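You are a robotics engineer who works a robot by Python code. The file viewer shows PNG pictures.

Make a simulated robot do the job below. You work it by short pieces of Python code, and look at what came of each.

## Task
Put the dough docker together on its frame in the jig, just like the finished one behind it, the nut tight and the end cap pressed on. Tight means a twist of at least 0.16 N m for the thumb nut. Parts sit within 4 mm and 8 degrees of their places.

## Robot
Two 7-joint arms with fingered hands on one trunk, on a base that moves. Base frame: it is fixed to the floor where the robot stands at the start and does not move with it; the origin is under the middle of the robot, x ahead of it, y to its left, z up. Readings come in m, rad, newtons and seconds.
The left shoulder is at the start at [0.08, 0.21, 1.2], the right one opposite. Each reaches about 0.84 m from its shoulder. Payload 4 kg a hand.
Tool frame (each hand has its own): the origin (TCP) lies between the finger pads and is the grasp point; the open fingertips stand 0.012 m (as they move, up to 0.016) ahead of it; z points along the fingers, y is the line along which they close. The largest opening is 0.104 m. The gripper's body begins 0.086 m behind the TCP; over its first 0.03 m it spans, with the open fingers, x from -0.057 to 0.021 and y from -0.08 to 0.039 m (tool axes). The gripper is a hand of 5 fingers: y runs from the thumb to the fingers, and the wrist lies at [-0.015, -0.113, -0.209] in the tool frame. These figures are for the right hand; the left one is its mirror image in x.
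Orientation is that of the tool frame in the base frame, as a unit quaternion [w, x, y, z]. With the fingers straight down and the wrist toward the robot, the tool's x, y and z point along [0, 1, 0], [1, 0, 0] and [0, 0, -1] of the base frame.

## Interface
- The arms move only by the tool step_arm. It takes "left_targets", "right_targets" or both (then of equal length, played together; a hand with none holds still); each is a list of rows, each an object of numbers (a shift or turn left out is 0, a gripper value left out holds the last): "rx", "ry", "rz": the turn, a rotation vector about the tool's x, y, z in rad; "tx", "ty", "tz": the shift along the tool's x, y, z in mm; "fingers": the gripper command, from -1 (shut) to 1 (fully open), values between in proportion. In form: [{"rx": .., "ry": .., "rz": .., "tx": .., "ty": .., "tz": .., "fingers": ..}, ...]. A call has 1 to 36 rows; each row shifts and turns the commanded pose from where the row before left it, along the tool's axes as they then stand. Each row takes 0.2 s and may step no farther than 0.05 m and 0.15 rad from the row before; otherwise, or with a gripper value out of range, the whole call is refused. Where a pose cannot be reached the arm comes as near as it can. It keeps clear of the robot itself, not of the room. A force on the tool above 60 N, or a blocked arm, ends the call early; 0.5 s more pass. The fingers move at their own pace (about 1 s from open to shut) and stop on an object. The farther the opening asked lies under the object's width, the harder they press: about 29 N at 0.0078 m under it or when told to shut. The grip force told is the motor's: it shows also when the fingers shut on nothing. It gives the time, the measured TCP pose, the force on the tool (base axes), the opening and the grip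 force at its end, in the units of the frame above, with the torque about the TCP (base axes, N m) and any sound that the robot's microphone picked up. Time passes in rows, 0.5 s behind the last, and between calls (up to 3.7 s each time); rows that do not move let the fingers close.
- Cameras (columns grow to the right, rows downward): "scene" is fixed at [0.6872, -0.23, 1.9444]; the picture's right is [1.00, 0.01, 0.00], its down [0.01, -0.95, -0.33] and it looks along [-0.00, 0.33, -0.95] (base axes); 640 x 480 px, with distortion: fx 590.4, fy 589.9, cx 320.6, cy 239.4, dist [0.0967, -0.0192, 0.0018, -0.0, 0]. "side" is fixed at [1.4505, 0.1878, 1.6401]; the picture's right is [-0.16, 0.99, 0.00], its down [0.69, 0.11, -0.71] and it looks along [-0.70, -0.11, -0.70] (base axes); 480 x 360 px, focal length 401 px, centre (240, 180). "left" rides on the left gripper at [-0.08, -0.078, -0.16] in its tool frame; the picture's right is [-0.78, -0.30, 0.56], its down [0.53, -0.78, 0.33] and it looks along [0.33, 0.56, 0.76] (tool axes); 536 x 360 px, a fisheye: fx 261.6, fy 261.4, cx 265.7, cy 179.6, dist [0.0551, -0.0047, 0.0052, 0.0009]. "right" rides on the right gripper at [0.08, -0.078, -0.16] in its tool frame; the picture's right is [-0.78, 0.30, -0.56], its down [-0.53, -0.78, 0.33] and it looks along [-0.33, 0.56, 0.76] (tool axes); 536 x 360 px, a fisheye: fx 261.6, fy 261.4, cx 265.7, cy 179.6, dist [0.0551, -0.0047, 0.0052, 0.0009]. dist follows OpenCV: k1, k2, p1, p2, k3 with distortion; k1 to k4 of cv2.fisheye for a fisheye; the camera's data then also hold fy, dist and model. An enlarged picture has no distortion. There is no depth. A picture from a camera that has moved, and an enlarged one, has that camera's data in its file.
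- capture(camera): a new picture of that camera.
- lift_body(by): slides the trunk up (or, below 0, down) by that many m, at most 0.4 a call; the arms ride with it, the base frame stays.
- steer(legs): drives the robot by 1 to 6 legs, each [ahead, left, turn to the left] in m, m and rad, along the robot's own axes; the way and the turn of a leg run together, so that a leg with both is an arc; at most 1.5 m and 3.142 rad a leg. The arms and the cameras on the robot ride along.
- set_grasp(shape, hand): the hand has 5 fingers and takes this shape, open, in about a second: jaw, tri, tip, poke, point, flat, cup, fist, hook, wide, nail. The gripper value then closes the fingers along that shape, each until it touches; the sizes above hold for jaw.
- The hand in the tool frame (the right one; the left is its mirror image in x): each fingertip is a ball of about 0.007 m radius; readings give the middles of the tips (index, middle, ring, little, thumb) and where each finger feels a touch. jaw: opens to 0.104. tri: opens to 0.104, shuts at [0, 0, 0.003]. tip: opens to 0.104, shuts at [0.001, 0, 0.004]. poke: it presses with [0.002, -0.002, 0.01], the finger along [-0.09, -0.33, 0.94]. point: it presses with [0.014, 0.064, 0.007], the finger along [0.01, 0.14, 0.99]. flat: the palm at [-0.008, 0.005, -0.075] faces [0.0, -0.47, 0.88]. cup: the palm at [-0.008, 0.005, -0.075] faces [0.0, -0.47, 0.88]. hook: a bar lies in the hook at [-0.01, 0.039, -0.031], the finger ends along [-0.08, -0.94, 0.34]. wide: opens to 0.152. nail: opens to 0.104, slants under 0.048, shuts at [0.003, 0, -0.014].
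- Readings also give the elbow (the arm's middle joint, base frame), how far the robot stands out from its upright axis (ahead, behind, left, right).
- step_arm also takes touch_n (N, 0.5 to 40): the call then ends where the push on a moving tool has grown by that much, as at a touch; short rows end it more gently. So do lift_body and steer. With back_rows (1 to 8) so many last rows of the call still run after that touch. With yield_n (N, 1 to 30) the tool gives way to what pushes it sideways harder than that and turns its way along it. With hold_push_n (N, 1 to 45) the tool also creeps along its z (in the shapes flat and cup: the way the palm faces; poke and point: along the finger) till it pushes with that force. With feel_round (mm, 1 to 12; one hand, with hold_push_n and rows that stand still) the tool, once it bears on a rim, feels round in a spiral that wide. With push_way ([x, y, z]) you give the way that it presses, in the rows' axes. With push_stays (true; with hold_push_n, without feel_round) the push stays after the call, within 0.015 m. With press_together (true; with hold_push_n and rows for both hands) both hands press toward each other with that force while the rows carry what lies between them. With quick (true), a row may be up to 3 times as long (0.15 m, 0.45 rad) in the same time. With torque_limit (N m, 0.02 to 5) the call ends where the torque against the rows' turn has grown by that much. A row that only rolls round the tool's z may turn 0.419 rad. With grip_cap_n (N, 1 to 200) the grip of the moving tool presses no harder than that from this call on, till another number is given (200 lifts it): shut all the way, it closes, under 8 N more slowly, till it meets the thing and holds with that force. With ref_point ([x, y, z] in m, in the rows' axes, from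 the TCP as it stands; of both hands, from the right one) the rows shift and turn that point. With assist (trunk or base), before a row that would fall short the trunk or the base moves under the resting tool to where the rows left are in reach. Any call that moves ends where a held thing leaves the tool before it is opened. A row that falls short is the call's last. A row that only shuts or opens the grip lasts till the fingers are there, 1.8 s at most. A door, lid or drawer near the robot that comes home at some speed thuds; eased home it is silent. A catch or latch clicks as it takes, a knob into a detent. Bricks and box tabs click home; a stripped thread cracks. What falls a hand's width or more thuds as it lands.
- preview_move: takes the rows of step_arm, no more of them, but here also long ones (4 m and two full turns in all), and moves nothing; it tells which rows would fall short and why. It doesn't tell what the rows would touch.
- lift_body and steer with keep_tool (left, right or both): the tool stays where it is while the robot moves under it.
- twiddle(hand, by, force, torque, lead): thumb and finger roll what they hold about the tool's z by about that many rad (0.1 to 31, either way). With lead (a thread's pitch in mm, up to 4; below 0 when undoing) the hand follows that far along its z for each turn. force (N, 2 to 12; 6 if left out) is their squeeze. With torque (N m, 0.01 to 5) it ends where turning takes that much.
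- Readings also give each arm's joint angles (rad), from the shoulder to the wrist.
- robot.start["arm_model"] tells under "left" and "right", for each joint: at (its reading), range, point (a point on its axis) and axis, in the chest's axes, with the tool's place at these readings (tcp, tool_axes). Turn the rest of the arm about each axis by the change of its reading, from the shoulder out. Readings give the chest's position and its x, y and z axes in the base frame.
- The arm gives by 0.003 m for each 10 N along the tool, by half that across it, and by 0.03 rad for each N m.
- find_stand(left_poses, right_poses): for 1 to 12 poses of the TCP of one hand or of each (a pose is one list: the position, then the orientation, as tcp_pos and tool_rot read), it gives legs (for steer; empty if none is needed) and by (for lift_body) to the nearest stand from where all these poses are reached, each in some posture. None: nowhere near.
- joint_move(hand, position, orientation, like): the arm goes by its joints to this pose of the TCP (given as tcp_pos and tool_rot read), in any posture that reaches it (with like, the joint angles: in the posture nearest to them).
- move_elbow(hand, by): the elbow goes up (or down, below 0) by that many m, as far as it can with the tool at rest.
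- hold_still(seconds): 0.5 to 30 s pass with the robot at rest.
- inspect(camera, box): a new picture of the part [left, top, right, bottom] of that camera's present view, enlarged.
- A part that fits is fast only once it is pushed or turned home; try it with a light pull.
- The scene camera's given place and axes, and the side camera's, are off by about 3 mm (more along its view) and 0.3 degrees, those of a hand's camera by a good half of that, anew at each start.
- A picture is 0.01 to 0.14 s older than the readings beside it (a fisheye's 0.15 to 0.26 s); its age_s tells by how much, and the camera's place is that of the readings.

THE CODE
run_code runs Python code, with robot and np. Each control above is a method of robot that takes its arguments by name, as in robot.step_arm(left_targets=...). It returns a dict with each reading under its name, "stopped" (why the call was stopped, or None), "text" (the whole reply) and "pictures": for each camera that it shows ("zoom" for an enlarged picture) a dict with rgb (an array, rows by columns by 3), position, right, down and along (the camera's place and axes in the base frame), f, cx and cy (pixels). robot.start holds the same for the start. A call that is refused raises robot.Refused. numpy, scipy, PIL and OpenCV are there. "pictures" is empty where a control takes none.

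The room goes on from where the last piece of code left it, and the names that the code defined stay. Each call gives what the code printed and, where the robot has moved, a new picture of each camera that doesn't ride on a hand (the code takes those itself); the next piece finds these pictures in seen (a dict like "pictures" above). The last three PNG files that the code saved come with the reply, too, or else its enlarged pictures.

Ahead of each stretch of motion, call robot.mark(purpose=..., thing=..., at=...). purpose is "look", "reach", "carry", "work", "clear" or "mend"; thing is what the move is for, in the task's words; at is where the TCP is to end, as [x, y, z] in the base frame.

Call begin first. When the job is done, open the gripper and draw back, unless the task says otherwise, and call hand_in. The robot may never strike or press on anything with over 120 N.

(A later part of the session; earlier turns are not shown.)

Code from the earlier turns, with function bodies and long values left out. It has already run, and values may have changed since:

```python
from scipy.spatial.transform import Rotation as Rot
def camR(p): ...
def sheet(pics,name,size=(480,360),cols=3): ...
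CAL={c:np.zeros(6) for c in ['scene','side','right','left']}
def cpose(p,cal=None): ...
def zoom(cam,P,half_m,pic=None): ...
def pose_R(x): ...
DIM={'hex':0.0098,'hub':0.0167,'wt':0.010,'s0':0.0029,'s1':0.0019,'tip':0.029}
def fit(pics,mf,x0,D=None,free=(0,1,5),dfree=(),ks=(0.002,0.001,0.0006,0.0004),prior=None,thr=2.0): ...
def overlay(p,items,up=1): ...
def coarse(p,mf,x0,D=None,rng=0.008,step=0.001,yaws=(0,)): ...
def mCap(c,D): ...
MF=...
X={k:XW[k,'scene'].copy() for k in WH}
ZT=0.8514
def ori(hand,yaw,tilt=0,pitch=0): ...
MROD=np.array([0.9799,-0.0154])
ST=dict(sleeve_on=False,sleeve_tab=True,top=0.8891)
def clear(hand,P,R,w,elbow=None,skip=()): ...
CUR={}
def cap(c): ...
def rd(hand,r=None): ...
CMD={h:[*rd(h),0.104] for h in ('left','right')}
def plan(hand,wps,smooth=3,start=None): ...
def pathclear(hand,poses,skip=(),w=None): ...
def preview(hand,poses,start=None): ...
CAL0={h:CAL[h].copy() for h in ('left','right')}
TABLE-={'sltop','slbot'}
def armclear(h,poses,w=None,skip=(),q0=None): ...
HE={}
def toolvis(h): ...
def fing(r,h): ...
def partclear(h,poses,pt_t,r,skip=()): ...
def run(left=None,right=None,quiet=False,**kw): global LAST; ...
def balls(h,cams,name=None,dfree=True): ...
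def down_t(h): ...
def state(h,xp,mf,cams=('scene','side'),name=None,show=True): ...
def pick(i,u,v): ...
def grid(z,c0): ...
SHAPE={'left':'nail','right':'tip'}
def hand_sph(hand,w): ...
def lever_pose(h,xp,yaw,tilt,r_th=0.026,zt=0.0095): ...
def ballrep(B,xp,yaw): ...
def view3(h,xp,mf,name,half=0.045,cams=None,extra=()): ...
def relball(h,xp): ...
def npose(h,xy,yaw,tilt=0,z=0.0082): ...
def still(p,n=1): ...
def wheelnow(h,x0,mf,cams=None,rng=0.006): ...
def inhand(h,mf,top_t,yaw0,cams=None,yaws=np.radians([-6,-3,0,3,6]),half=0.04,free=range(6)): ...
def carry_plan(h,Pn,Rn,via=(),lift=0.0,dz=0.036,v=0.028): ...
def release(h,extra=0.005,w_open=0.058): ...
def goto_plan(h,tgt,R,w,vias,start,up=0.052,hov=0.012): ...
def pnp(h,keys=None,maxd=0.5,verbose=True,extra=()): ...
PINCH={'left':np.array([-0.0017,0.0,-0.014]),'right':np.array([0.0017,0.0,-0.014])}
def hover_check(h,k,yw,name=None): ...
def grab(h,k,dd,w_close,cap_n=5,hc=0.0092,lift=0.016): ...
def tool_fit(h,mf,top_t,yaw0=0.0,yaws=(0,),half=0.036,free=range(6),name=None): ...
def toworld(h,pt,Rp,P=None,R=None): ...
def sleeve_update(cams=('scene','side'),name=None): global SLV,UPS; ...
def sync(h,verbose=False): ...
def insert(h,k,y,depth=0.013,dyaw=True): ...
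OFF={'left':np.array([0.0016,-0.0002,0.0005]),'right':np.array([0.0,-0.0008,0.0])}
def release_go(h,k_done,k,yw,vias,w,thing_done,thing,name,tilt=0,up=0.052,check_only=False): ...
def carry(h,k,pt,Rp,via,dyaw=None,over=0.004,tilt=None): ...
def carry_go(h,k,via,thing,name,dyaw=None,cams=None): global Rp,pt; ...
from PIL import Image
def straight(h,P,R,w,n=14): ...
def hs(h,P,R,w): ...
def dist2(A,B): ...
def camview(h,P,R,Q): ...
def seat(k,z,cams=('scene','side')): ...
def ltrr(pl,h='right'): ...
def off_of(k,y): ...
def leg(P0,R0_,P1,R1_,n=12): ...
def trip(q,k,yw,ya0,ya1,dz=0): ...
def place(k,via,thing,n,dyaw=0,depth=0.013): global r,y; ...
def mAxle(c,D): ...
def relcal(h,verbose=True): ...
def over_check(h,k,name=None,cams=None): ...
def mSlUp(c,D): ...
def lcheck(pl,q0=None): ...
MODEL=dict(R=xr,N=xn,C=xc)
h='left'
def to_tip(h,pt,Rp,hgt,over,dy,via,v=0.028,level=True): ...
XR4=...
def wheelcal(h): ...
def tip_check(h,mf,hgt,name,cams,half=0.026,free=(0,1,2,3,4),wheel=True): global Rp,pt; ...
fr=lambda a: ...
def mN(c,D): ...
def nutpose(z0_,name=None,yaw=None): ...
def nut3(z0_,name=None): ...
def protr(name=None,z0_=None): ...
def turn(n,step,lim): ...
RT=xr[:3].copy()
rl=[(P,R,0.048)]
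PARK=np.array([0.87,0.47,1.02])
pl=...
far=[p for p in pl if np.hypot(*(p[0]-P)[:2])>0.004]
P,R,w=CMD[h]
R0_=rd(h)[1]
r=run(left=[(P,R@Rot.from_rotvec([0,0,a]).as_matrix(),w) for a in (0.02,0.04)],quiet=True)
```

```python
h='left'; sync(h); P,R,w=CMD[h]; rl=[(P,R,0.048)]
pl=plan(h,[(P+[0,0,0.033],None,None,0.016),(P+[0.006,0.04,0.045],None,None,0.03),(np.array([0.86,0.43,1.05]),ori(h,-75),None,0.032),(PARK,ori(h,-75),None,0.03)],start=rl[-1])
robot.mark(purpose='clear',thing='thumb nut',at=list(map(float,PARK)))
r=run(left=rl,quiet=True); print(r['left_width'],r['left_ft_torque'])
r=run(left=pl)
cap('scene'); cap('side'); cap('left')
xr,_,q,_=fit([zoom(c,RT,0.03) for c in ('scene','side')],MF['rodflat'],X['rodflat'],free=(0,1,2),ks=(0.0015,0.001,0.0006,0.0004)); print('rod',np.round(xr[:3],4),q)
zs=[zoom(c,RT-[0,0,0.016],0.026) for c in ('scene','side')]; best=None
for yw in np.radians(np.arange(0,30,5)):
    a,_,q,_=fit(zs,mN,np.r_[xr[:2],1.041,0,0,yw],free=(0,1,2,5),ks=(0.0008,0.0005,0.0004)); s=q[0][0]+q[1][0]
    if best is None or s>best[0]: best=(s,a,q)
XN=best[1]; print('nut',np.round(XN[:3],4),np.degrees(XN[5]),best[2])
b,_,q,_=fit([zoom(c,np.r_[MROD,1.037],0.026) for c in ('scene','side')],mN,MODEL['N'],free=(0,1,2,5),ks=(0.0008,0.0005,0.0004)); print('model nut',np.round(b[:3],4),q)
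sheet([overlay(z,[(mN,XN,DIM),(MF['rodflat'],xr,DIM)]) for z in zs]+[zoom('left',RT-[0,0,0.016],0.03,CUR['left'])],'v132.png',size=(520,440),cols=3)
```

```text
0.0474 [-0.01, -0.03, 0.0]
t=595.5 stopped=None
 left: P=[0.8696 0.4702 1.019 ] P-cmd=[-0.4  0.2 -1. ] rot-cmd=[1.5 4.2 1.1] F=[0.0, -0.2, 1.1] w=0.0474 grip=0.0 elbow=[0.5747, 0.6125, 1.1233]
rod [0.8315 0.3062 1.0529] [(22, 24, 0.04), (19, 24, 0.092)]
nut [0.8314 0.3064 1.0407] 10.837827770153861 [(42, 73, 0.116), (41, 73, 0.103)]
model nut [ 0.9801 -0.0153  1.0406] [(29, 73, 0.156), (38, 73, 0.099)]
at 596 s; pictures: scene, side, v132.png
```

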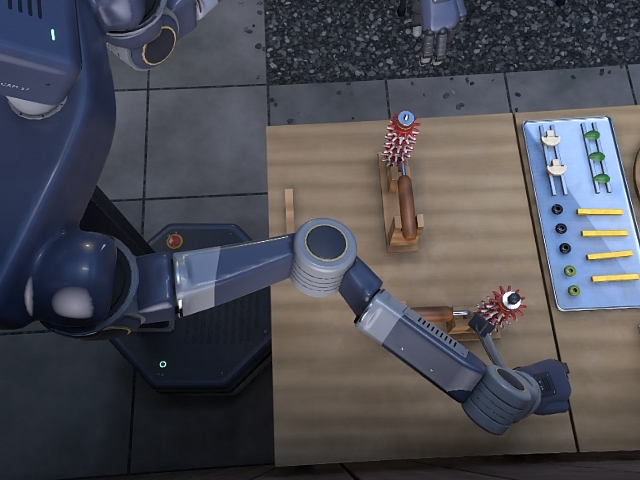

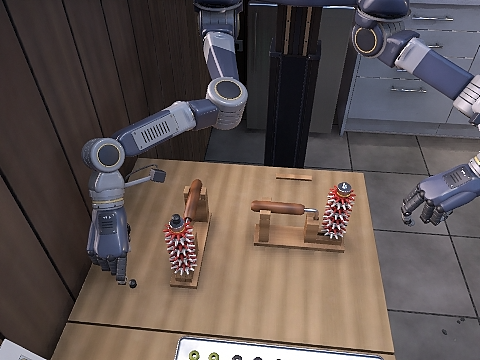

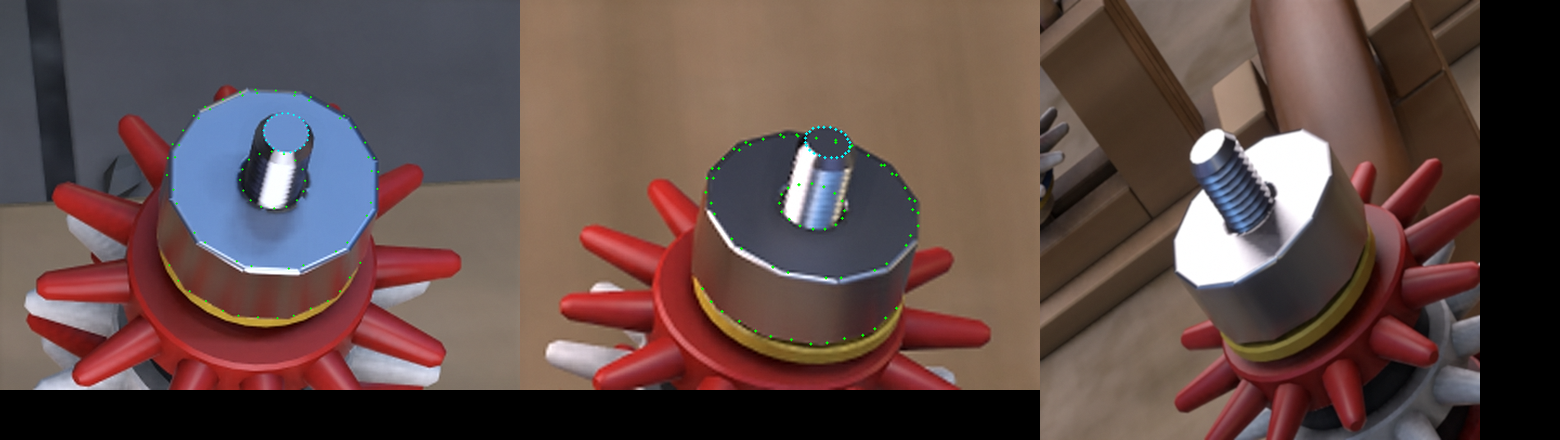

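```python
h='right'; RT=xr[:3].copy(); X['rodflat'][:3]=RT; ST['top']=1.0235
TRI=np.array([0.0,0.0012,0.0035]); PINCH[h]=TRI.copy()
Rt=ori(h,15); T=np.r_[X['cap'][:2],ZT+0.0092]-Rt@TRI-OFF[h]
robot.mark(purpose='reach',thing='end cap',at=list(map(float,T)))
LAST=r=robot.set_grasp(shape='tri',hand='right'); SHAPE[h]='tri'; CMD[h][2]=0.104; sync(h,True)
pl=still(plan(h,[(T+[0,0,0.028],Rt,0.034,0.02),(T+[0,0,0.017],Rt,0.034,0.008)]),2)
pv=preview(h,pl); print(len(pl),pathclear(h,pl),clear(h,T,Rt,0.034),armclear(h,pl+[(T,Rt,0.034)]),pv[:30])
if pv.startswith('every'):
    r=run(right=pl); print(r['right_fingertips'])
    dd=hover_check(h,'cap',15,'v133.png'); print(dd,np.round((toolvis(h)[0]-CMD[h][0])*1000,1))
```

```text
sync right meas-cmd [ 1.3 -0.3  0. ] [-0.9  0.2 -2. ]
9 (np.float64(31.0), 'model', 6, 9) (np.float64(0.027065727319229235), 'model') ((31, 'wall', 0), 'err', np.float64(0.0), 'elbow', array([0.68, 0.02, 1.1 ]), 'q', array([-0.14,  1.28,  1.4 ,  0.76, -0.71, -1.09, -1.03])) every row is in reach
right fi
t=598.9 stopped=None
 right: P=[ 1.0187 -0.1256  0.8806] P-cmd=[ 0.1 -0.6  0.5] rot-cmd=[ 0.4 -2.8  2. ] F=[-0.5, -0.5, -1.1] w=0.034 grip=0.0 elbow=[0.6788, 0.024, 1.102]
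[[0.0085, 0.0241, 0.0039], [-0.0089, 0.0245, 0.004], [-0.0245, -0.0076, -0.0553], [-0.036, -0.0082, -0.0618], [-0.0003, -0.0239, 0.003]]
 pnp right [ 1.1 -1.5 -1.3  0.2  1.4 -1.9] sd [2.3 2.3 2.5 0.5 0.5 0.8] cap:0.03
 hover cap along/across/height vis [-0.5  0.8 26.6] reading [-1.3  0.2 25.7] yaw err 0.2
[ 0.0007 -0.0006 -0.0266] [0.7 0.1 1.4]
at 599 s; pictures: scene, side, v133.png
```

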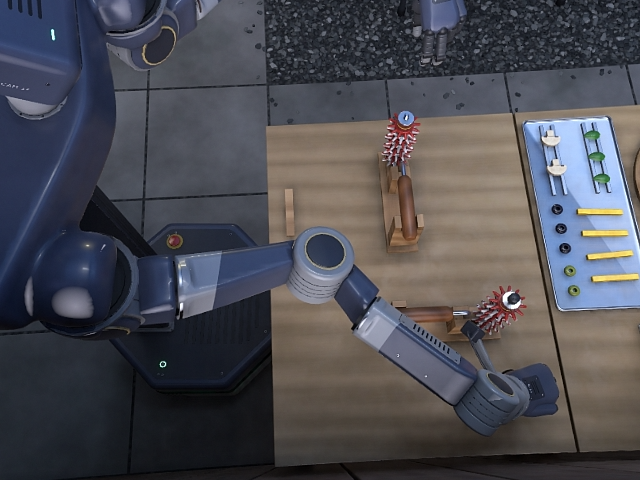

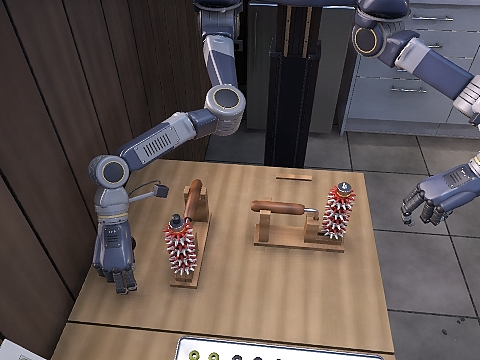

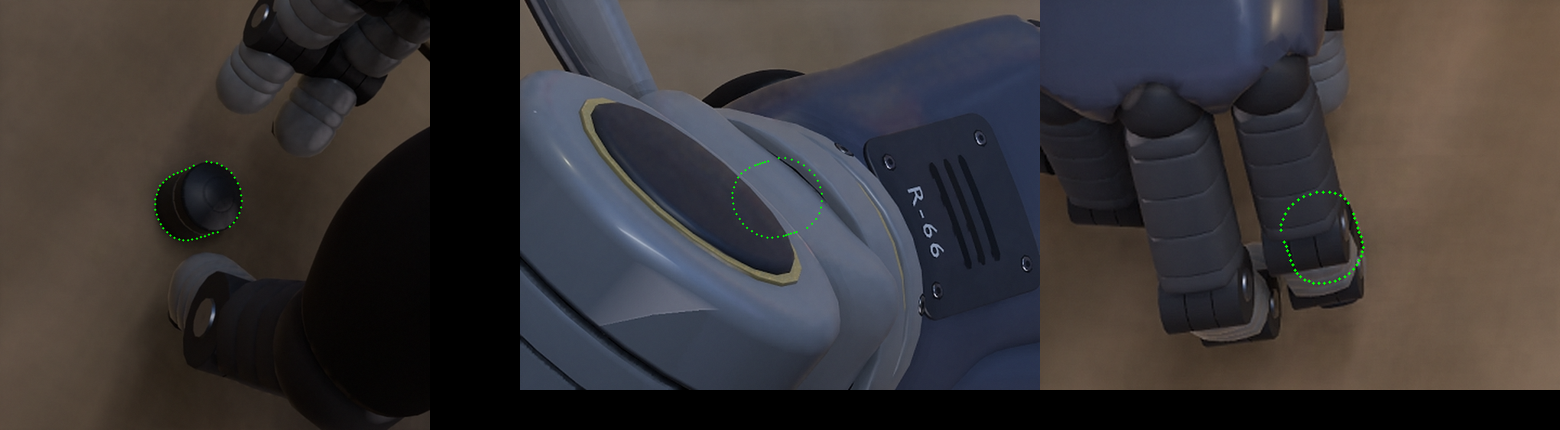

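```python
P,R,w=CMD[h]; lat=np.r_[dd[:2],0]+R[:,0]*0.0008; drop=-dd[2]-0.0082-0.0012
r=run(right=[(P+lat*a-[0,0,drop*b],R,w) for a,b in ((0.8,0.4),(1,0.8),(1,1))],quiet=True)
for i in range(3):
    r=run(right=[tuple(CMD[h])]*(3 if i==0 else 2),hold_push_n=2.5,quiet=True)
    if r['stopped'] or r['right_ft_force'][2]>1.2 or r.get('right_touch'): break
print(i,r['right_ft_force']); fing(r,h)
TABLE.discard('cap'); P,R,w=CMD[h]
r=run(right=[(P,R,0.002)]*5,hold_push_n=2.5,grip_cap_n=5,quiet=True); fing(r,h)
for i in range(3):
    if r['stopped'] or r['right_grip_force']>3: break
    r=run(right=[tuple(CMD[h])]*2,quiet=True); fing(r,h)
P,R,w=CMD[h]
robot.mark(purpose='carry',thing='end cap',at=[0.830,0.307,1.068])
r=run(right=still([(P+[0,0,0.008*a],R,w) for a in (1,2)],1),quiet=True); fing(r,h); print(r['right_fingertips'])
pt,Rp,x=tool_fit(h,mCap,[-0.001,0.0015,-0.004],0,free=(0,1,2,3,4),half=0.022,name='v134.png')
```

```text
0 [-1.3, -1.5, 3.0]
  w 0.0339 grip 0.1 tips [[0.0085, 0.0241, 0.0039], [-0.0003, -0.0239, 0.003]] touch [[0.0125, 0.0242, 0.0122], None, None, None, [0.0048, -0.0292, 0.013]] meanF [-0.09, 0.14, 0.43] P [1.019, -0.124, 0.8617]
  w 0.0045 grip 5.0 tips [[0.0086, 0.0084, 0.0041], [0.0, -0.015, 0.0042]] touch [[0.006, 0.0034, 0.003], [-0.0062, 0.0045, 0.0046], None, None, [0.0022, -0.0141, 0.0079]] meanF [-0.95, -0.15, 3.25] P [1.0198, -0.1244, 0.8628]
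  w 0.0045 grip 4.6 tips [[0.0086, 0.0084, 0.0041], [0.0008, -0.0145, 0.0045]] touch [[0.006, 0.0054, 0.0031], [-0.0048, 0.0048, 0.0042], None, None, [-0.0001, -0.0088, 0.0028]] meanF None P [1.0188, -0.1243, 0.8778]
[[0.0086, 0.0084, 0.0041], [-0.0077, 0.0086, 0.005], [-0.0252, -0.0064, -0.0633], [-0.0365, -0.0069, -0.0681], [0.0008, -0.0145, 0.0045]]
  in hand: top [-1.6 -1.8 -3.1] axis [-0.059 -0.015 -0.998] [(33, 48, 0.025)]
at 603 s; pictures: scene, side, v134.png
```

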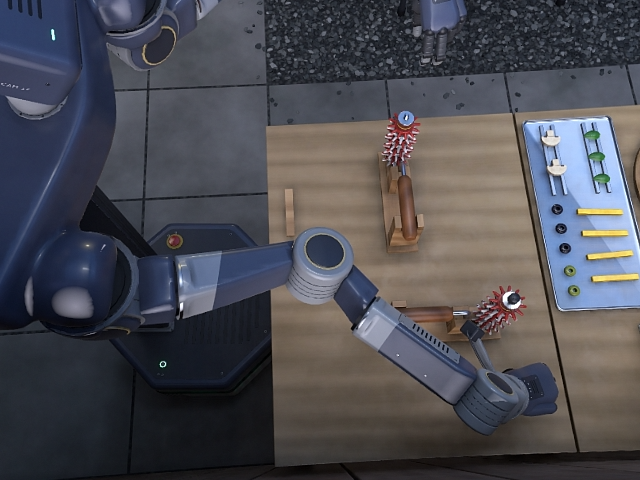

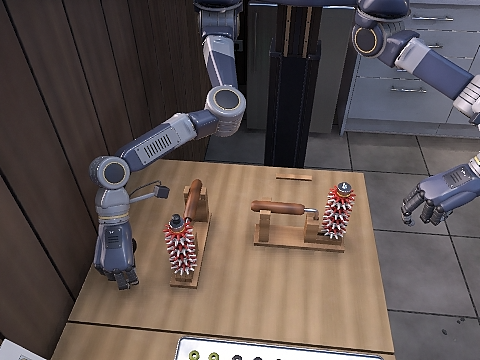

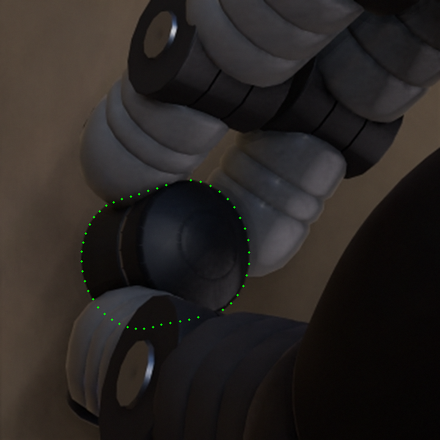

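```python
CMD[h][2]=0.0; pt0=np.array([-0.0012,-0.0018,-0.0033]); Rp=np.diag([1.,-1,-1])
pl,Pn=to_tip(h,pt0,Rp,0.0155,0.005,5,[([1.01,-0.127,0.95],0.0),([0.925,-0.118,1.01],0.1),([0.865,-0.03,1.045],0.3),([0.84,0.17,1.08],0.8)],level=False,v=0.03)
far=[p for p in pl if np.hypot(*(p[0]-Pn)[:2])>0.002]; pv=preview(h,pl); pc=pathclear(h,far,w=0.016); qc=partclear(h,far,pt0+[0,0,0.0155],0.008); ac=armclear(h,pl); print(len(pl),pc,qc,ac,ltrr(pl),pv[:30],Pn)
def cap_check(name):
    cap('left'); cap('right'); cap('side'); cap('scene')
    zs={}
    for c in ('right','left'):
        CAL[c]=CAL0[c].copy(); z=zoom(c,RT-[0,0,0.016],0.03,CUR[c]); a=coarse(z,mN,XN,rng=0.0024,step=0.0002); a,_,q,_=fit([z],mN,a,free=(0,1),ks=(0.0005,0.0004)); d=a[:3]-XN[:3]; print(' ',c,'sees the nut off',np.round(d[:2]*1000,2),q)
        if q[0][0]>=20: CAL[c]=CAL[c]+np.r_[0,0,0,camR(CUR[c])@(-d)]
    pc_=dict(CUR['right']); pc_['cam']='right'; Rc,C=cpose(pc_); Rt=Rc.T@HE['right'][1]; Pt=C-Rt@HE['right'][0]; x0=np.r_[Pt+Rt@pt0,0,0,0]
    zs=[zoom(c,x0[:3]-[0,0,0.012],0.024,CUR[c]) for c in ('right','left')]; best=None
    a0=coarse(zs[0],mCap,x0,rng=0.002,step=0.0002); u=a0[:3]-C; u/=np.linalg.norm(u)
    for s in (0,1,-1,2,-2,3):
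        a,_,q,_=fit(zs,mCap,a0+np.r_[u*s*1e-3,0,0,0],free=(0,1,2,3,4),ks=(0.0007,0.0005,0.0003),prior=lambda v:v[3:5]*2); sc=q[0][0]+q[1][0]
        if best is None or sc>best[0]: best=(sc,a,q)
    _,a,q=best; b=a[:3]+pose_R(a)@[0,0,-0.0155]; print('  cap bottom - rod tip',np.round((b-RT)*1000,2),'top z',round(a[2],4),'tilt',np.round(np.degrees(a[3:5]),1),q,'in hand',np.round(Rt.T@(a[:3]-Pt)*1000,1))
    sheet([overlay(z,[(mCap,a,DIM),(mN,XN,DIM),(MF['rodflat'],X['rodflat'],DIM)]) for z in zs+[zoom('side',a[:3]-[0,0,0.012],0.024)]],name,size=(520,440),cols=3)
    return a,b
if pv.startswith('every') and pc[0]>5 and qc[0]>4 and ac[0][0]>10 and len(pl)<=36:
    robot.mark(purpose='carry',thing='end cap',at=list(map(float,Pn)))
    r=run(right=pl); fing(r,h)
    a,b=cap_check('v135.png')
```

```text
29 (np.float64(19.6), 'rod', 23, 24) (20.3, 'rod', 22) ((31, 'wall', 2), 'err', np.float64(0.0), 'elbow', array([0.47, 0.24, 1.13]), 'q', array([-1.27,  1.43,  1.  ,  1.28, -1.1 , -1.43, -0.2 ])) 92 every row is in reach
right fi [0.8314 0.3085 1.0691]
t=609.0 stopped=None
 right: P=[0.832  0.3087 1.0693] P-cmd=[0.6 0.2 0.2] rot-cmd=[-0.5  2.8 -3.6] F=[-0.2, -0.3, 0.1] w=0.0051 grip=5.2 elbow=[0.4633, 0.2439, 1.1343]
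  > right_touch: [[0.0051, 0.0047, 0.0023], [-0.0058, 0.005, 0.0029], -, -, [0.0001, -0.0083, 0.0028]]
  w 0.0051 grip 5.2 tips [[0.0086, 0.0084, 0.0041], [0.0008, -0.0143, 0.0027]] touch [[0.0051, 0.0047, 0.0023], [-0.0058, 0.005, 0.0029], None, None, [0.0001, -0.0083, 0.0028]] meanF [0.16, 0.48, 0.35] P [0.832, 0.3087, 1.0693]
  right sees the nut off [1.17 1.71] [(33, 73, 0.091)]
  left sees the nut off [-1.03  1.34] [(44, 73, 0.128)]
  cap bottom - rod tip [0.25 1.37 5.92] top z 1.0743 tilt [ 1.  -4.5] [(34, 48, 0.026), (21, 48, 0.086)] in hand [-1.1 -2.2 -3.9]
at 609 s; pictures: scene, side, v135.png
```

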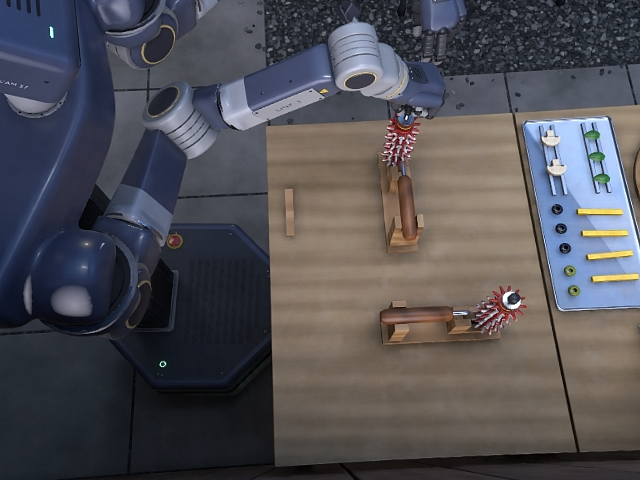

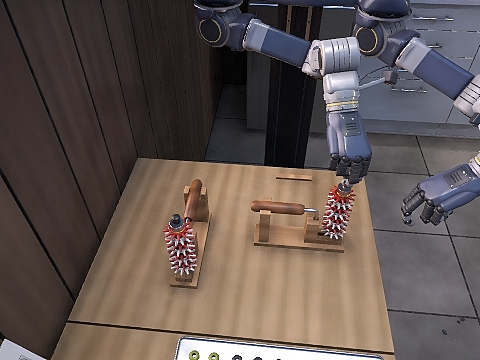

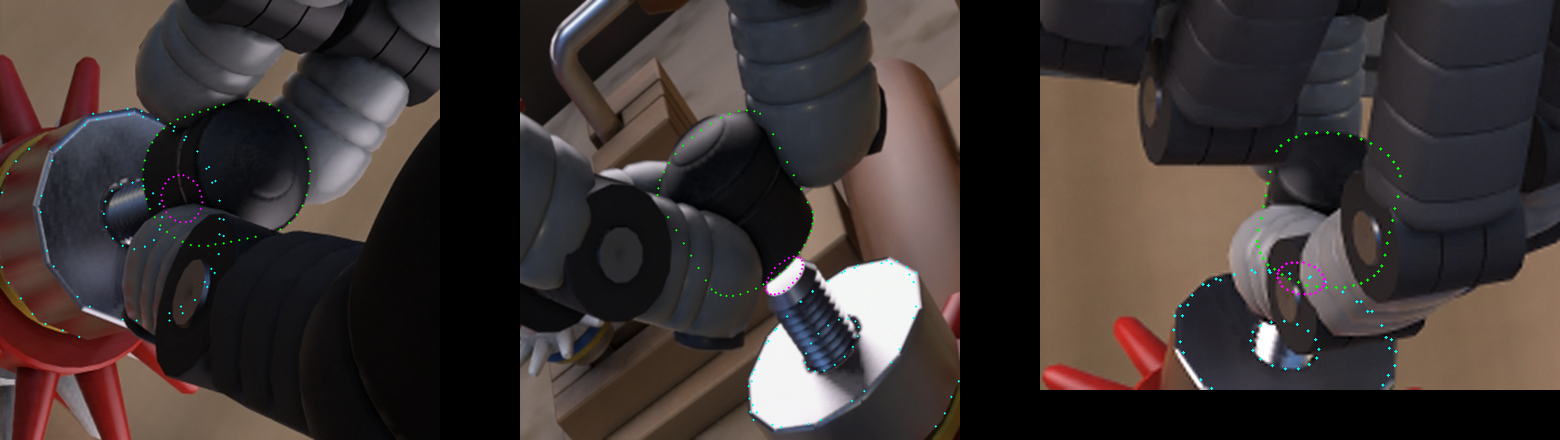

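```python
zs=[zoom(c,a[:3]-[0,0,0.012],0.017,CUR[c]) for c in ('right','left')]
a_,_,q0,_=fit(zs,mCap,np.r_[a[:3]+[0.0005,0,0],0,0,0],free=(0,1,2),ks=(0.0007,0.0005,0.0003)); print('level',np.round((a_[:3]-[0,0,0.0155]-RT)*1000,2),q0)
a2,_,q,_=fit(zs,mCap,a,free=(0,1,2,3,4),ks=(0.0004,0.0003)); b2=a2[:3]+pose_R(a2)@[0,0,-0.0155]; print('free',np.round((b2-RT)*1000,2),np.degrees(a2[3:5]),q)
ims=[]
for z in zs:
    z2=dict(z); z2['rgb']=(255*(z['rgb']/255.)**0.55).astype(np.uint8); ims.append(overlay(z2,[(mCap,a2,DIM),(mCap,a_,DIM),(MF['rodflat'],X['rodflat'],DIM)],up=2))
sheet(ims,'v136.png',size=(760,760),cols=2)
```

```text
level [-0.26  1.11  5.71] [(29, 48, 0.056), (17, 48, 0.064)]
free [0.24 1.35 5.92] [ 0.8838 -4.4636] [(30, 48, 0.023), (22, 48, 0.068)]
at 609 s; pictures: v136.png
```

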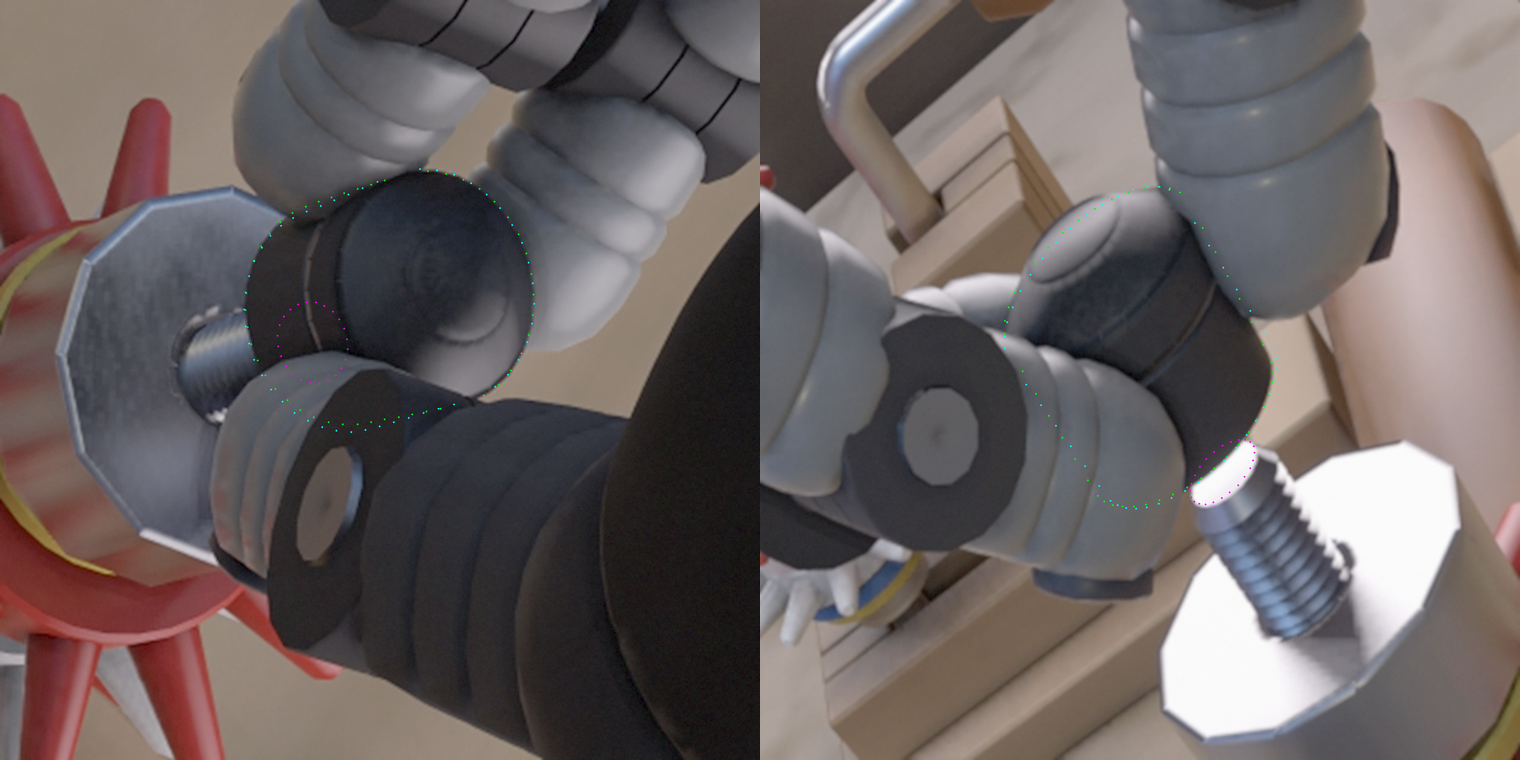

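```python
sync(h,True); P,R,w=CMD[h]; Pm,Rm=rd(h); bt=Pm+Rm@(pt0+[0,0,0.0155])
A=Rot.from_euler('y',2.0,degrees=True).as_matrix(); Pn=P+(bt+A@(Pm-bt)-Pm)+[0,-0.00125,0]; Rn=A@R; zc0=Pm[2]
robot.mark(purpose='work',thing='end cap',at=list(map(float,Pn-[0,0,0.0142])))
rows=[(Pn-[0,0,0.001],Rn,w),(Pn-[0,0,0.003],Rn,w)]+[(Pn-[0,0,d],Rn,w) for d in (0.0055,0.0075,0.0095,0.0115,0.0135,0.015)]
r=run(right=rows,touch_n=3,quiet=True); fing(r,h); print(r['stopped'],r['right_ft_force'],'sank',round((zc0-rd(h)[0][2])*1000,1)); print(r['text'][-200:])
a,b=cap_check('v137.png')
```

```text
sync right meas-cmd [0.8 0.4 0. ] [-0.6  2.9 -3.7]
  w 0.0052 grip 5.3 tips [[0.0086, 0.0084, 0.0041], [0.0008, -0.0143, 0.0027]] touch [[0.0055, 0.005, 0.0029], [-0.0058, 0.0053, 0.0022], None, None, [0.0003, -0.0093, 0.0022]] meanF None P [0.8314, 0.3071, 1.0558]
None [-0.1, 0.1, 1.9] sank 13.5
, y, heading: [0.318, 0.1675, 0.004]
stands out: [0.621, 0.27, 0.517, 0.289]
chest position: [0.3174, 0.1687, 1.1857]
chest axes: [[1.0, 0.0016, -0.0024], [-0.0016, 1.0, -0.002], [0.0024, 0.002, 1.0]]
  right sees the nut off [-2.45  1.65] [(31, 73, 0.1)]
  left sees the nut off [-0.74  1.11] [(29, 73, 0.098)]
  cap bottom - rod tip [  1.76  -1.84 -10.93] top z 1.0574 tilt [2.9 3. ] [(32, 48, 0.054), (21, 48, 0.109)] in hand [-3.1 -0.5 -2.1]
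at 611 s; pictures: scene, side, v137.png
```

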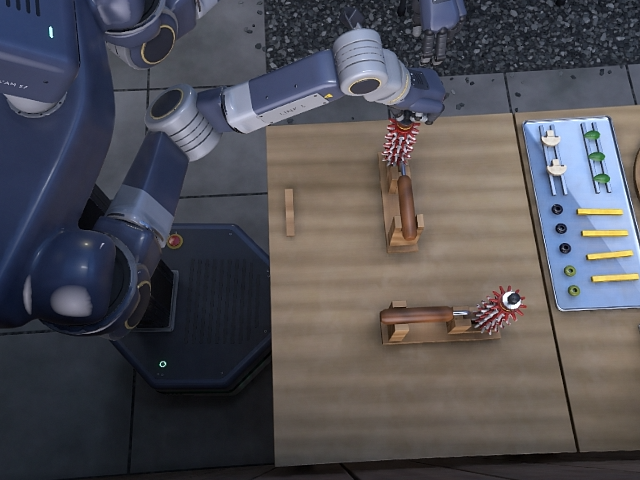

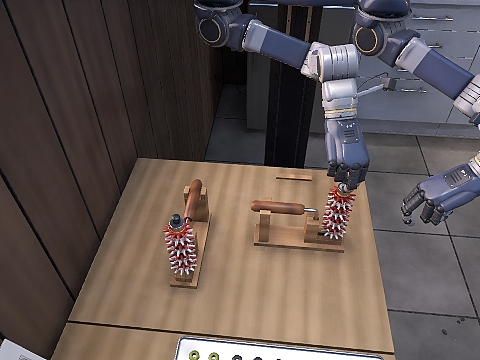

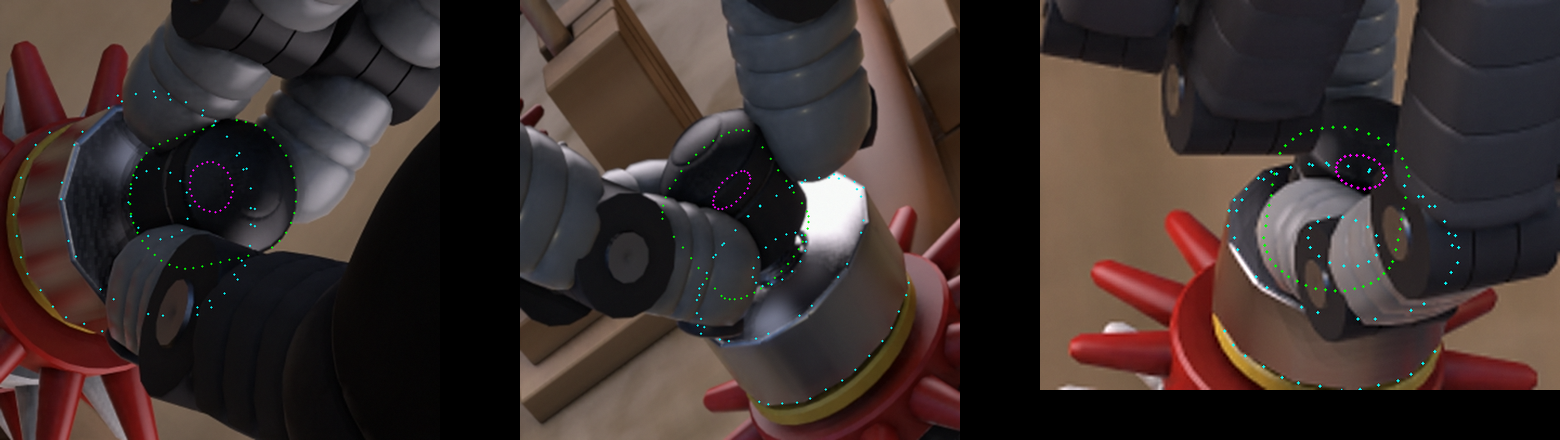

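```python
P,R,w=CMD[h]; z1=rd(h)[0][2]
r=run(right=[(P,R,0.0)]*2,grip_cap_n=24,quiet=True); fing(r,h); print(r['right_ft_force'],r['text'][-120:])
r=run(right=[tuple(CMD[h])]*7,hold_push_n=20,quiet=True); fing(r,h); print(r['stopped'],r['right_ft_force'],'sank',round((z1-rd(h)[0][2])*1000,1)); print(r['text'][-300:]); print([k for k in r if 'sound' in k or 'heard' in k])
cap('left'); cap('right'); cap('side')
sheet([zoom(c,RT-[0,0,0.005],0.024,CUR[c] if c!='side' else None) for c in ('right','left','side')],'v138.png',size=(520,440),cols=3)
```

```text
w 0.0018 grip 24.7 tips [[0.0101, 0.0068, 0.0044], [0.0002, -0.0116, 0.003]] touch [[0.006, 0.0042, 0.003], [-0.0048, 0.0052, 0.004], None, None, [0.0007, -0.0077, 0.0017]] meanF [-0.05, -0.24, 2.24] P [0.8306, 0.3068, 1.0542]
[0.0, -0.6, 3.1]  position: [0.3175, 0.1686, 1.1857]
chest axes: [[1.0, 0.0016, -0.0025], [-0.0016, 1.0, -0.0019], [0.0025, 0.0019, 1.0]]
  w 0.0031 grip 24.5 tips [[0.0044, 0.0079, 0.0043], [0.0014, -0.0128, 0.003]] touch [[0.004, 0.006, 0.0065], [-0.0075, 0.0052, 0.0027], None, None, [-0.0002, -0.0081, 0.0023]] meanF [-0.19, 1.67, 15.53] P [0.8311, 0.3092, 1.0513]
None [-1.0, 2.4, 20.6] sank 4.5
t the tool's z of: [1.571, -1.92]
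trunk travel left (down, up): [-0.559, 0.281]
robot x, y, heading: [0.318, 0.1675, 0.004]
stands out: [0.621, 0.27, 0.516, 0.289]
chest position: [0.316, 0.1689, 1.1854]
chest axes: [[1.0, 0.0017, -0.0006], [-0.0017, 1.0, -0.0019], [0.0006, 0.0019, 1.0]]
heard: snap
['heard']
at 614 s; pictures: scene, side, v138.png
```

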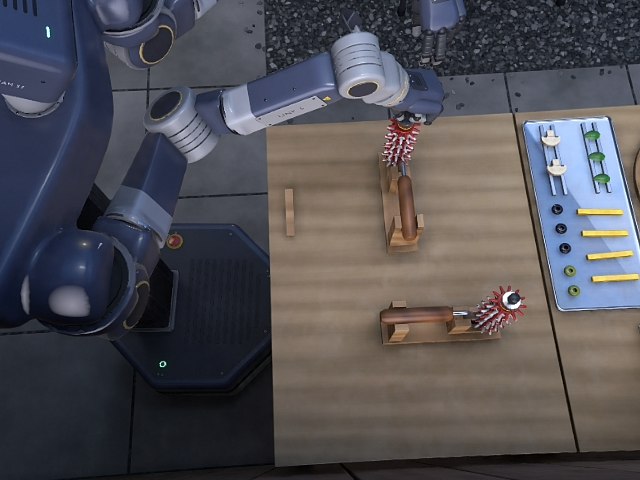

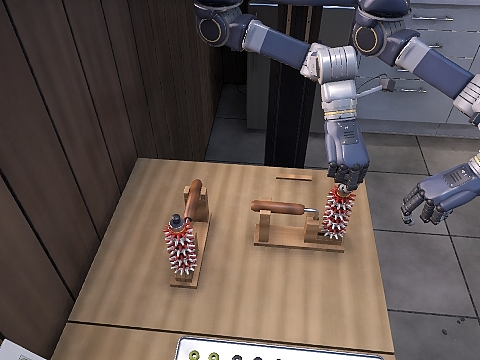

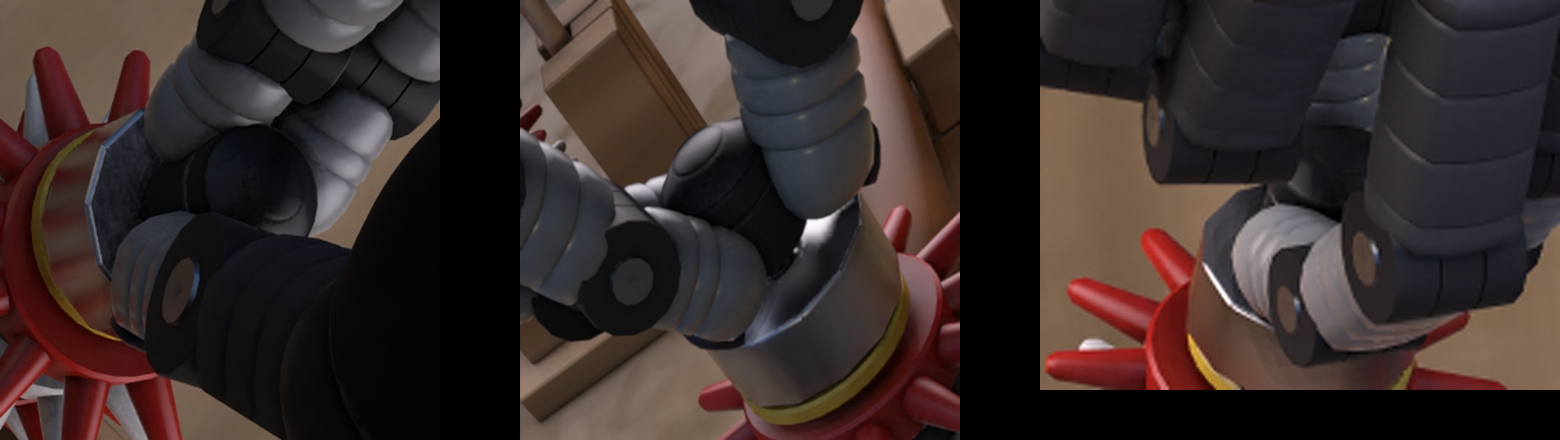

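```python
sync(h,True); P,R,w=CMD[h]; Pm=rd(h)[0]
Pu=np.array([0.8308,0.3072,Pm[2]+0.0035])
robot.mark(purpose='work',thing='end cap',at=list(map(float,Pu)))
r=run(right=[(P+(Pu-P)*a_,R,w) for a_ in (0.4,0.7,0.9,1,1,1,1)],grip_cap_n=10,quiet=True); fing(r,h); print(r['stopped'],r['right_ft_force'],r.get('heard'))
cap('left'); cap('right'); cap('side'); cap('scene')
xw,_,q,_=fit([zoom(c,XR4[:3],0.04) for c in ('scene','side')],MF['R4'],XR4+[0,0.001,0,0,0,0],free=(0,1,2,5),ks=(0.0015,0.0008,0.0005,0.0004)); print('top wheel',np.round(xw[:3],4),q)
sheet([zoom(c,RT-[0,0,0.005],0.024,CUR[c] if c!='side' else None) for c in ('right','left','side')],'v139.png',size=(520,440),cols=3)
```

```text
sync right meas-cmd [-0.5  2.2 10.1] [ 11.  -15.7   0.7]
  w 0.0035 grip 10.3 tips [[0.0087, 0.0075, 0.0044], [0.0018, -0.0121, 0.0034]] touch [[0.0079, 0.0031, 0.0038], [-0.006, 0.0043, 0.0034], None, None, [0.0006, -0.0083, 0.0022]] meanF [0.4, -0.59, -2.24] P [0.8316, 0.3074, 1.0523]
None [-0.6, -0.1, -3.6] None
top wheel [0.831  0.3051 1.0226] [(73, 144, 0.089), (69, 144, 0.11)]
at 615 s; pictures: scene, side, v139.png
```

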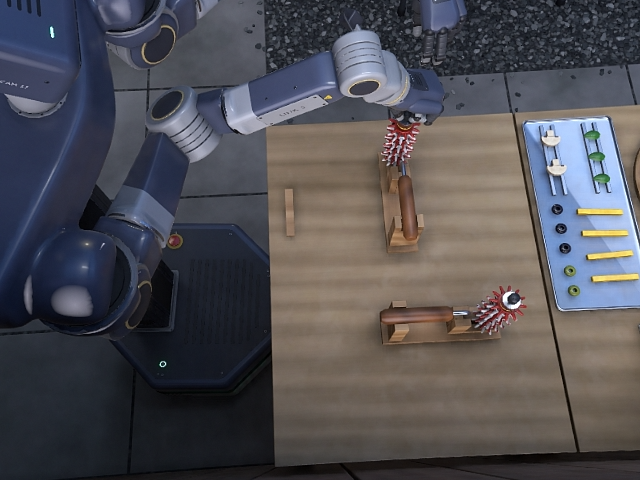

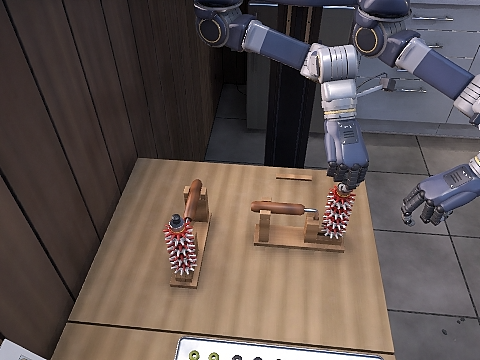

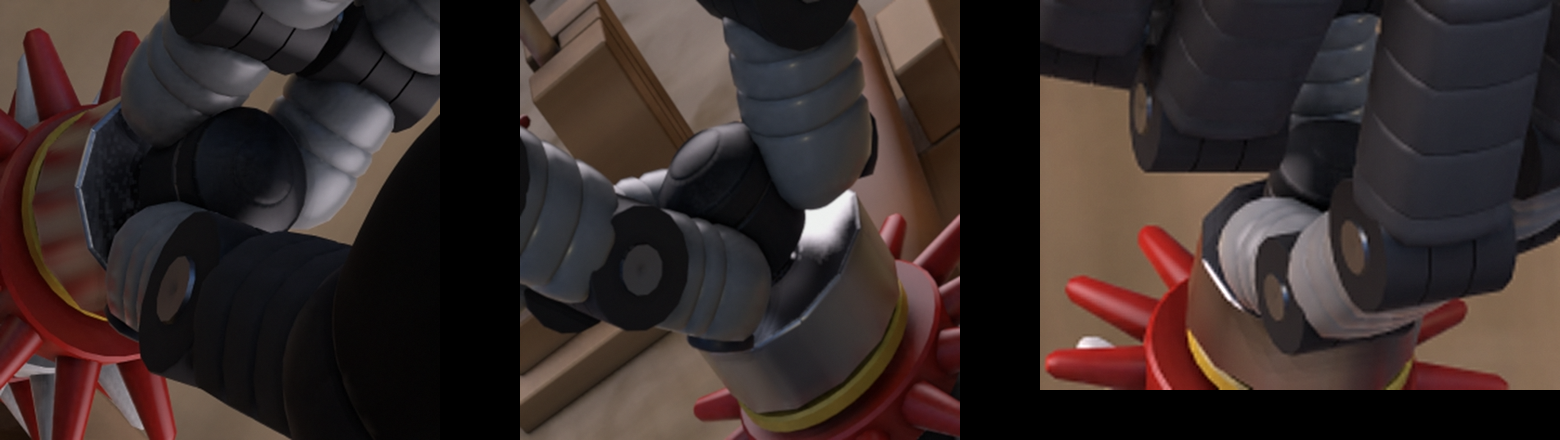

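```python
sync(h); P,R,w=CMD[h]; rl=[(P-[0,0,0.002],R,0.036)]
END=np.array([0.75,0.15,1.09])
pl=plan(h,[(P+[0,0,0.028],None,0.05,0.015),(np.array([0.815,0.27,1.10]),None,0.06,0.03),(END,ori(h,10),0.07,0.03)],start=rl[-1])
far=[p for p in pl if np.hypot(*(p[0]-P)[:2])>0.004]; pv=preview(h,rl+pl); pc=pathclear(h,far); print(len(pl),pc,armclear(h,pl),pv[:120])
if pv.startswith('every') and pc[0]>12:
    robot.mark(purpose='clear',thing='end cap',at=list(map(float,END)))
    r=run(right=rl,grip_cap_n=200,quiet=True); print(r['right_width'],r.get('heard'))
    r=run(right=pl); print(r.get('heard'))
    cap('scene'); cap('side'); cap('left')
    zs=[zoom(c,RT-[0,0,0.005],0.03) for c in ('scene','side')]; best=None
    for z_ in (1.057,1.0585,1.060,1.0615):
        a,_,q,_=fit(zs,mCap,np.r_[RT[:2],z_,0,0,0],free=(0,1,2),ks=(0.001,0.0006,0.0004)); s=q[0][0]+q[1][0]
        if best is None or s>best[0]: best=(s,a,q)
    XC=best[1]; a,_,q,_=fit(zs,mCap,XC,free=(0,1,2,3,4),ks=(0.0004,0.0003)); print('cap',np.round(XC[:3],4),best[2],'tilt',np.round(np.degrees(a[3:5]),1),'model',np.round(MODEL['C'][:3],4))
    n_,_,q,_=fit(zs,mN,XN,free=(0,1,2,5),ks=(0.001,0.0005,0.0004)); print('nut',np.round(n_[:3],4),round(np.degrees(n_[5]),1),q)
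    sheet([overlay(z,[(mCap,XC,DIM),(mN,n_,DIM)]) for z in zs]+[zoom('side',np.r_[MROD,1.048],0.03),zoom('side',np.array([0.835,0.24,0.965]),0.14),zoom('side',np.r_[MROD,0.965],0.11),zoom('left',np.r_[RT[:2],0.975],0.1,CUR['left'])],'v140.png',size=(560,450),cols=3)
```

```text
11 (np.float64(31.9), 'rod', 0, 8) ((179, 'wall', 0), 'err', np.float64(0.0), 'elbow', array([0.44, 0.25, 1.12]), 'q', array([-1.36,  1.38,  0.94,  1.92, -1.2 , -1.69, -0.52])) every row is in reach
right fingertips at the last pose, as now bent (base frame): [[0.756, 0.16, 1.086], [0.759, 0.141,
0.0116 None
t=618.5 stopped=None
 right: P=[0.7479 0.1514 1.0899] P-cmd=[-2.1  1.4 -0.1] rot-cmd=[5.4 3.3 4. ] F=[-0.3, 0.3, -0.4] w=0.0703 grip=0.1 elbow=[0.4414, 0.2496, 1.1176]
None
cap [0.8305 0.3066 1.0601] [(45, 48, 0.041), (41, 48, 0.043)] tilt [-0.1  0. ] model [ 0.98   -0.0153  1.0601]
nut [0.8309 0.3066 1.0405] 10.9 [(28, 73, 0.133), (28, 73, 0.142)]
at 619 s; pictures: scene, side, v140.png
```

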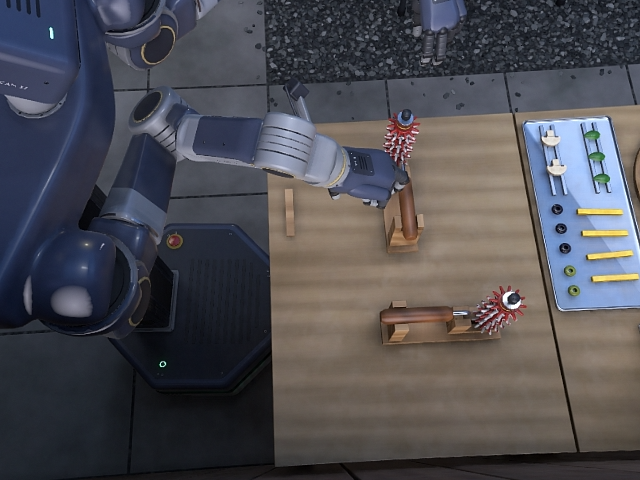

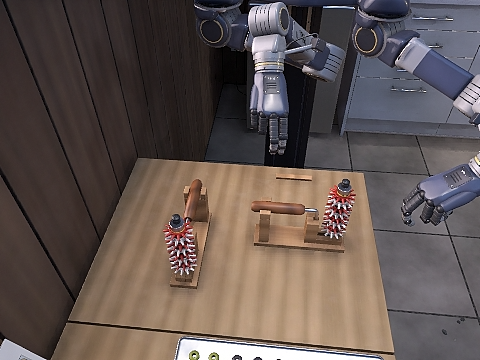

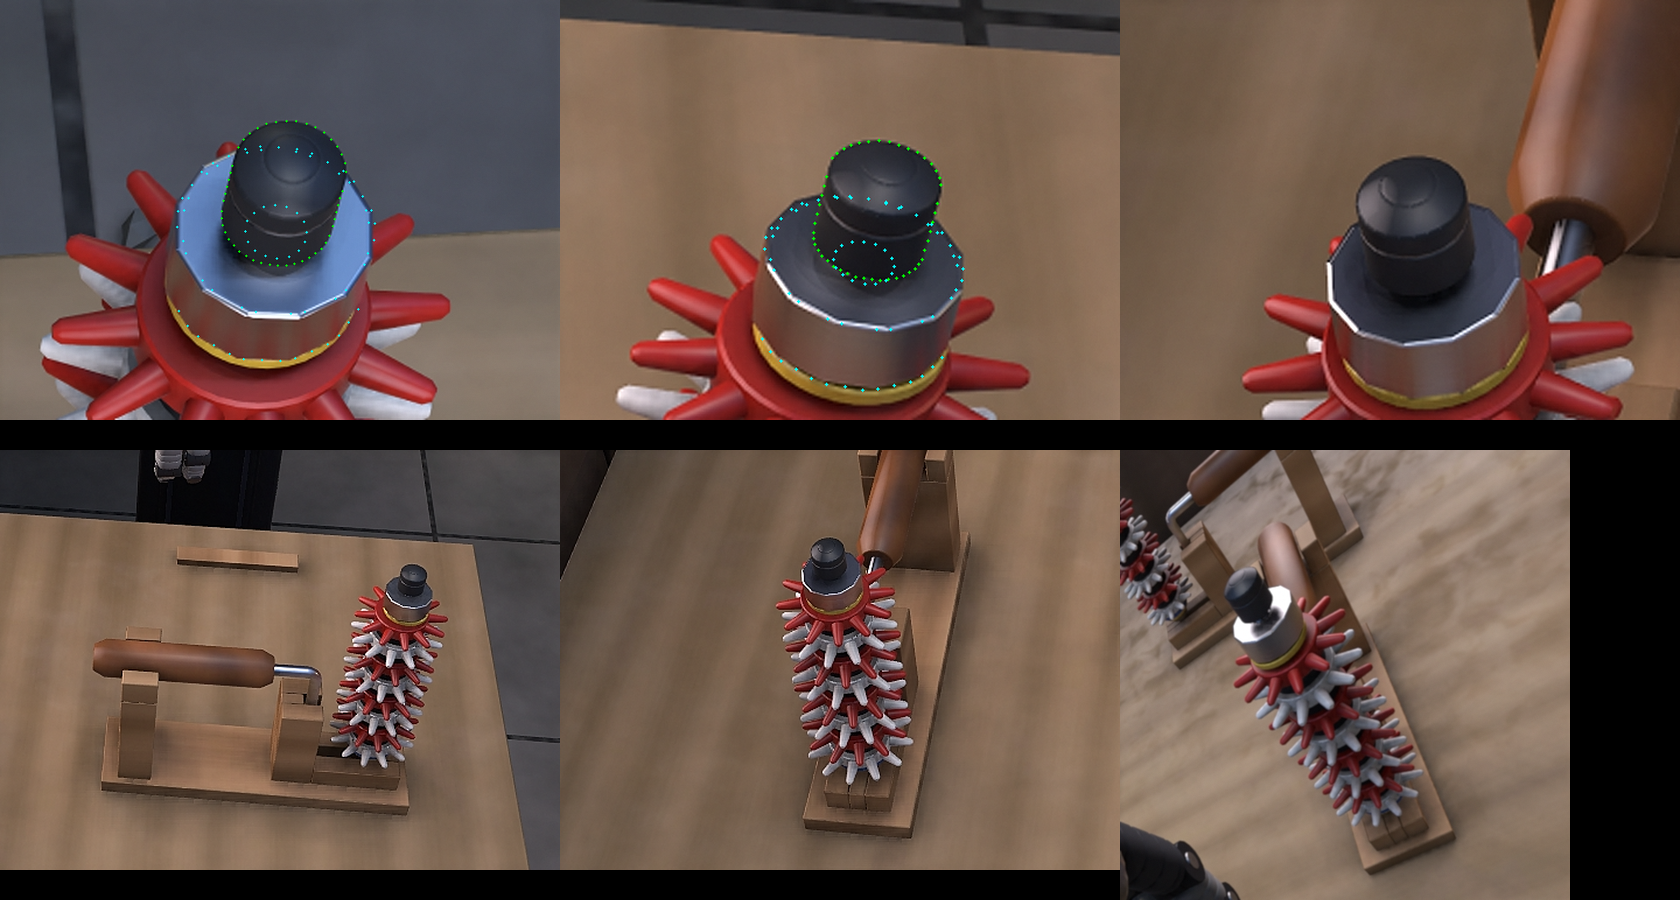

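Request:
hand_in()

```text
Handed in.
```

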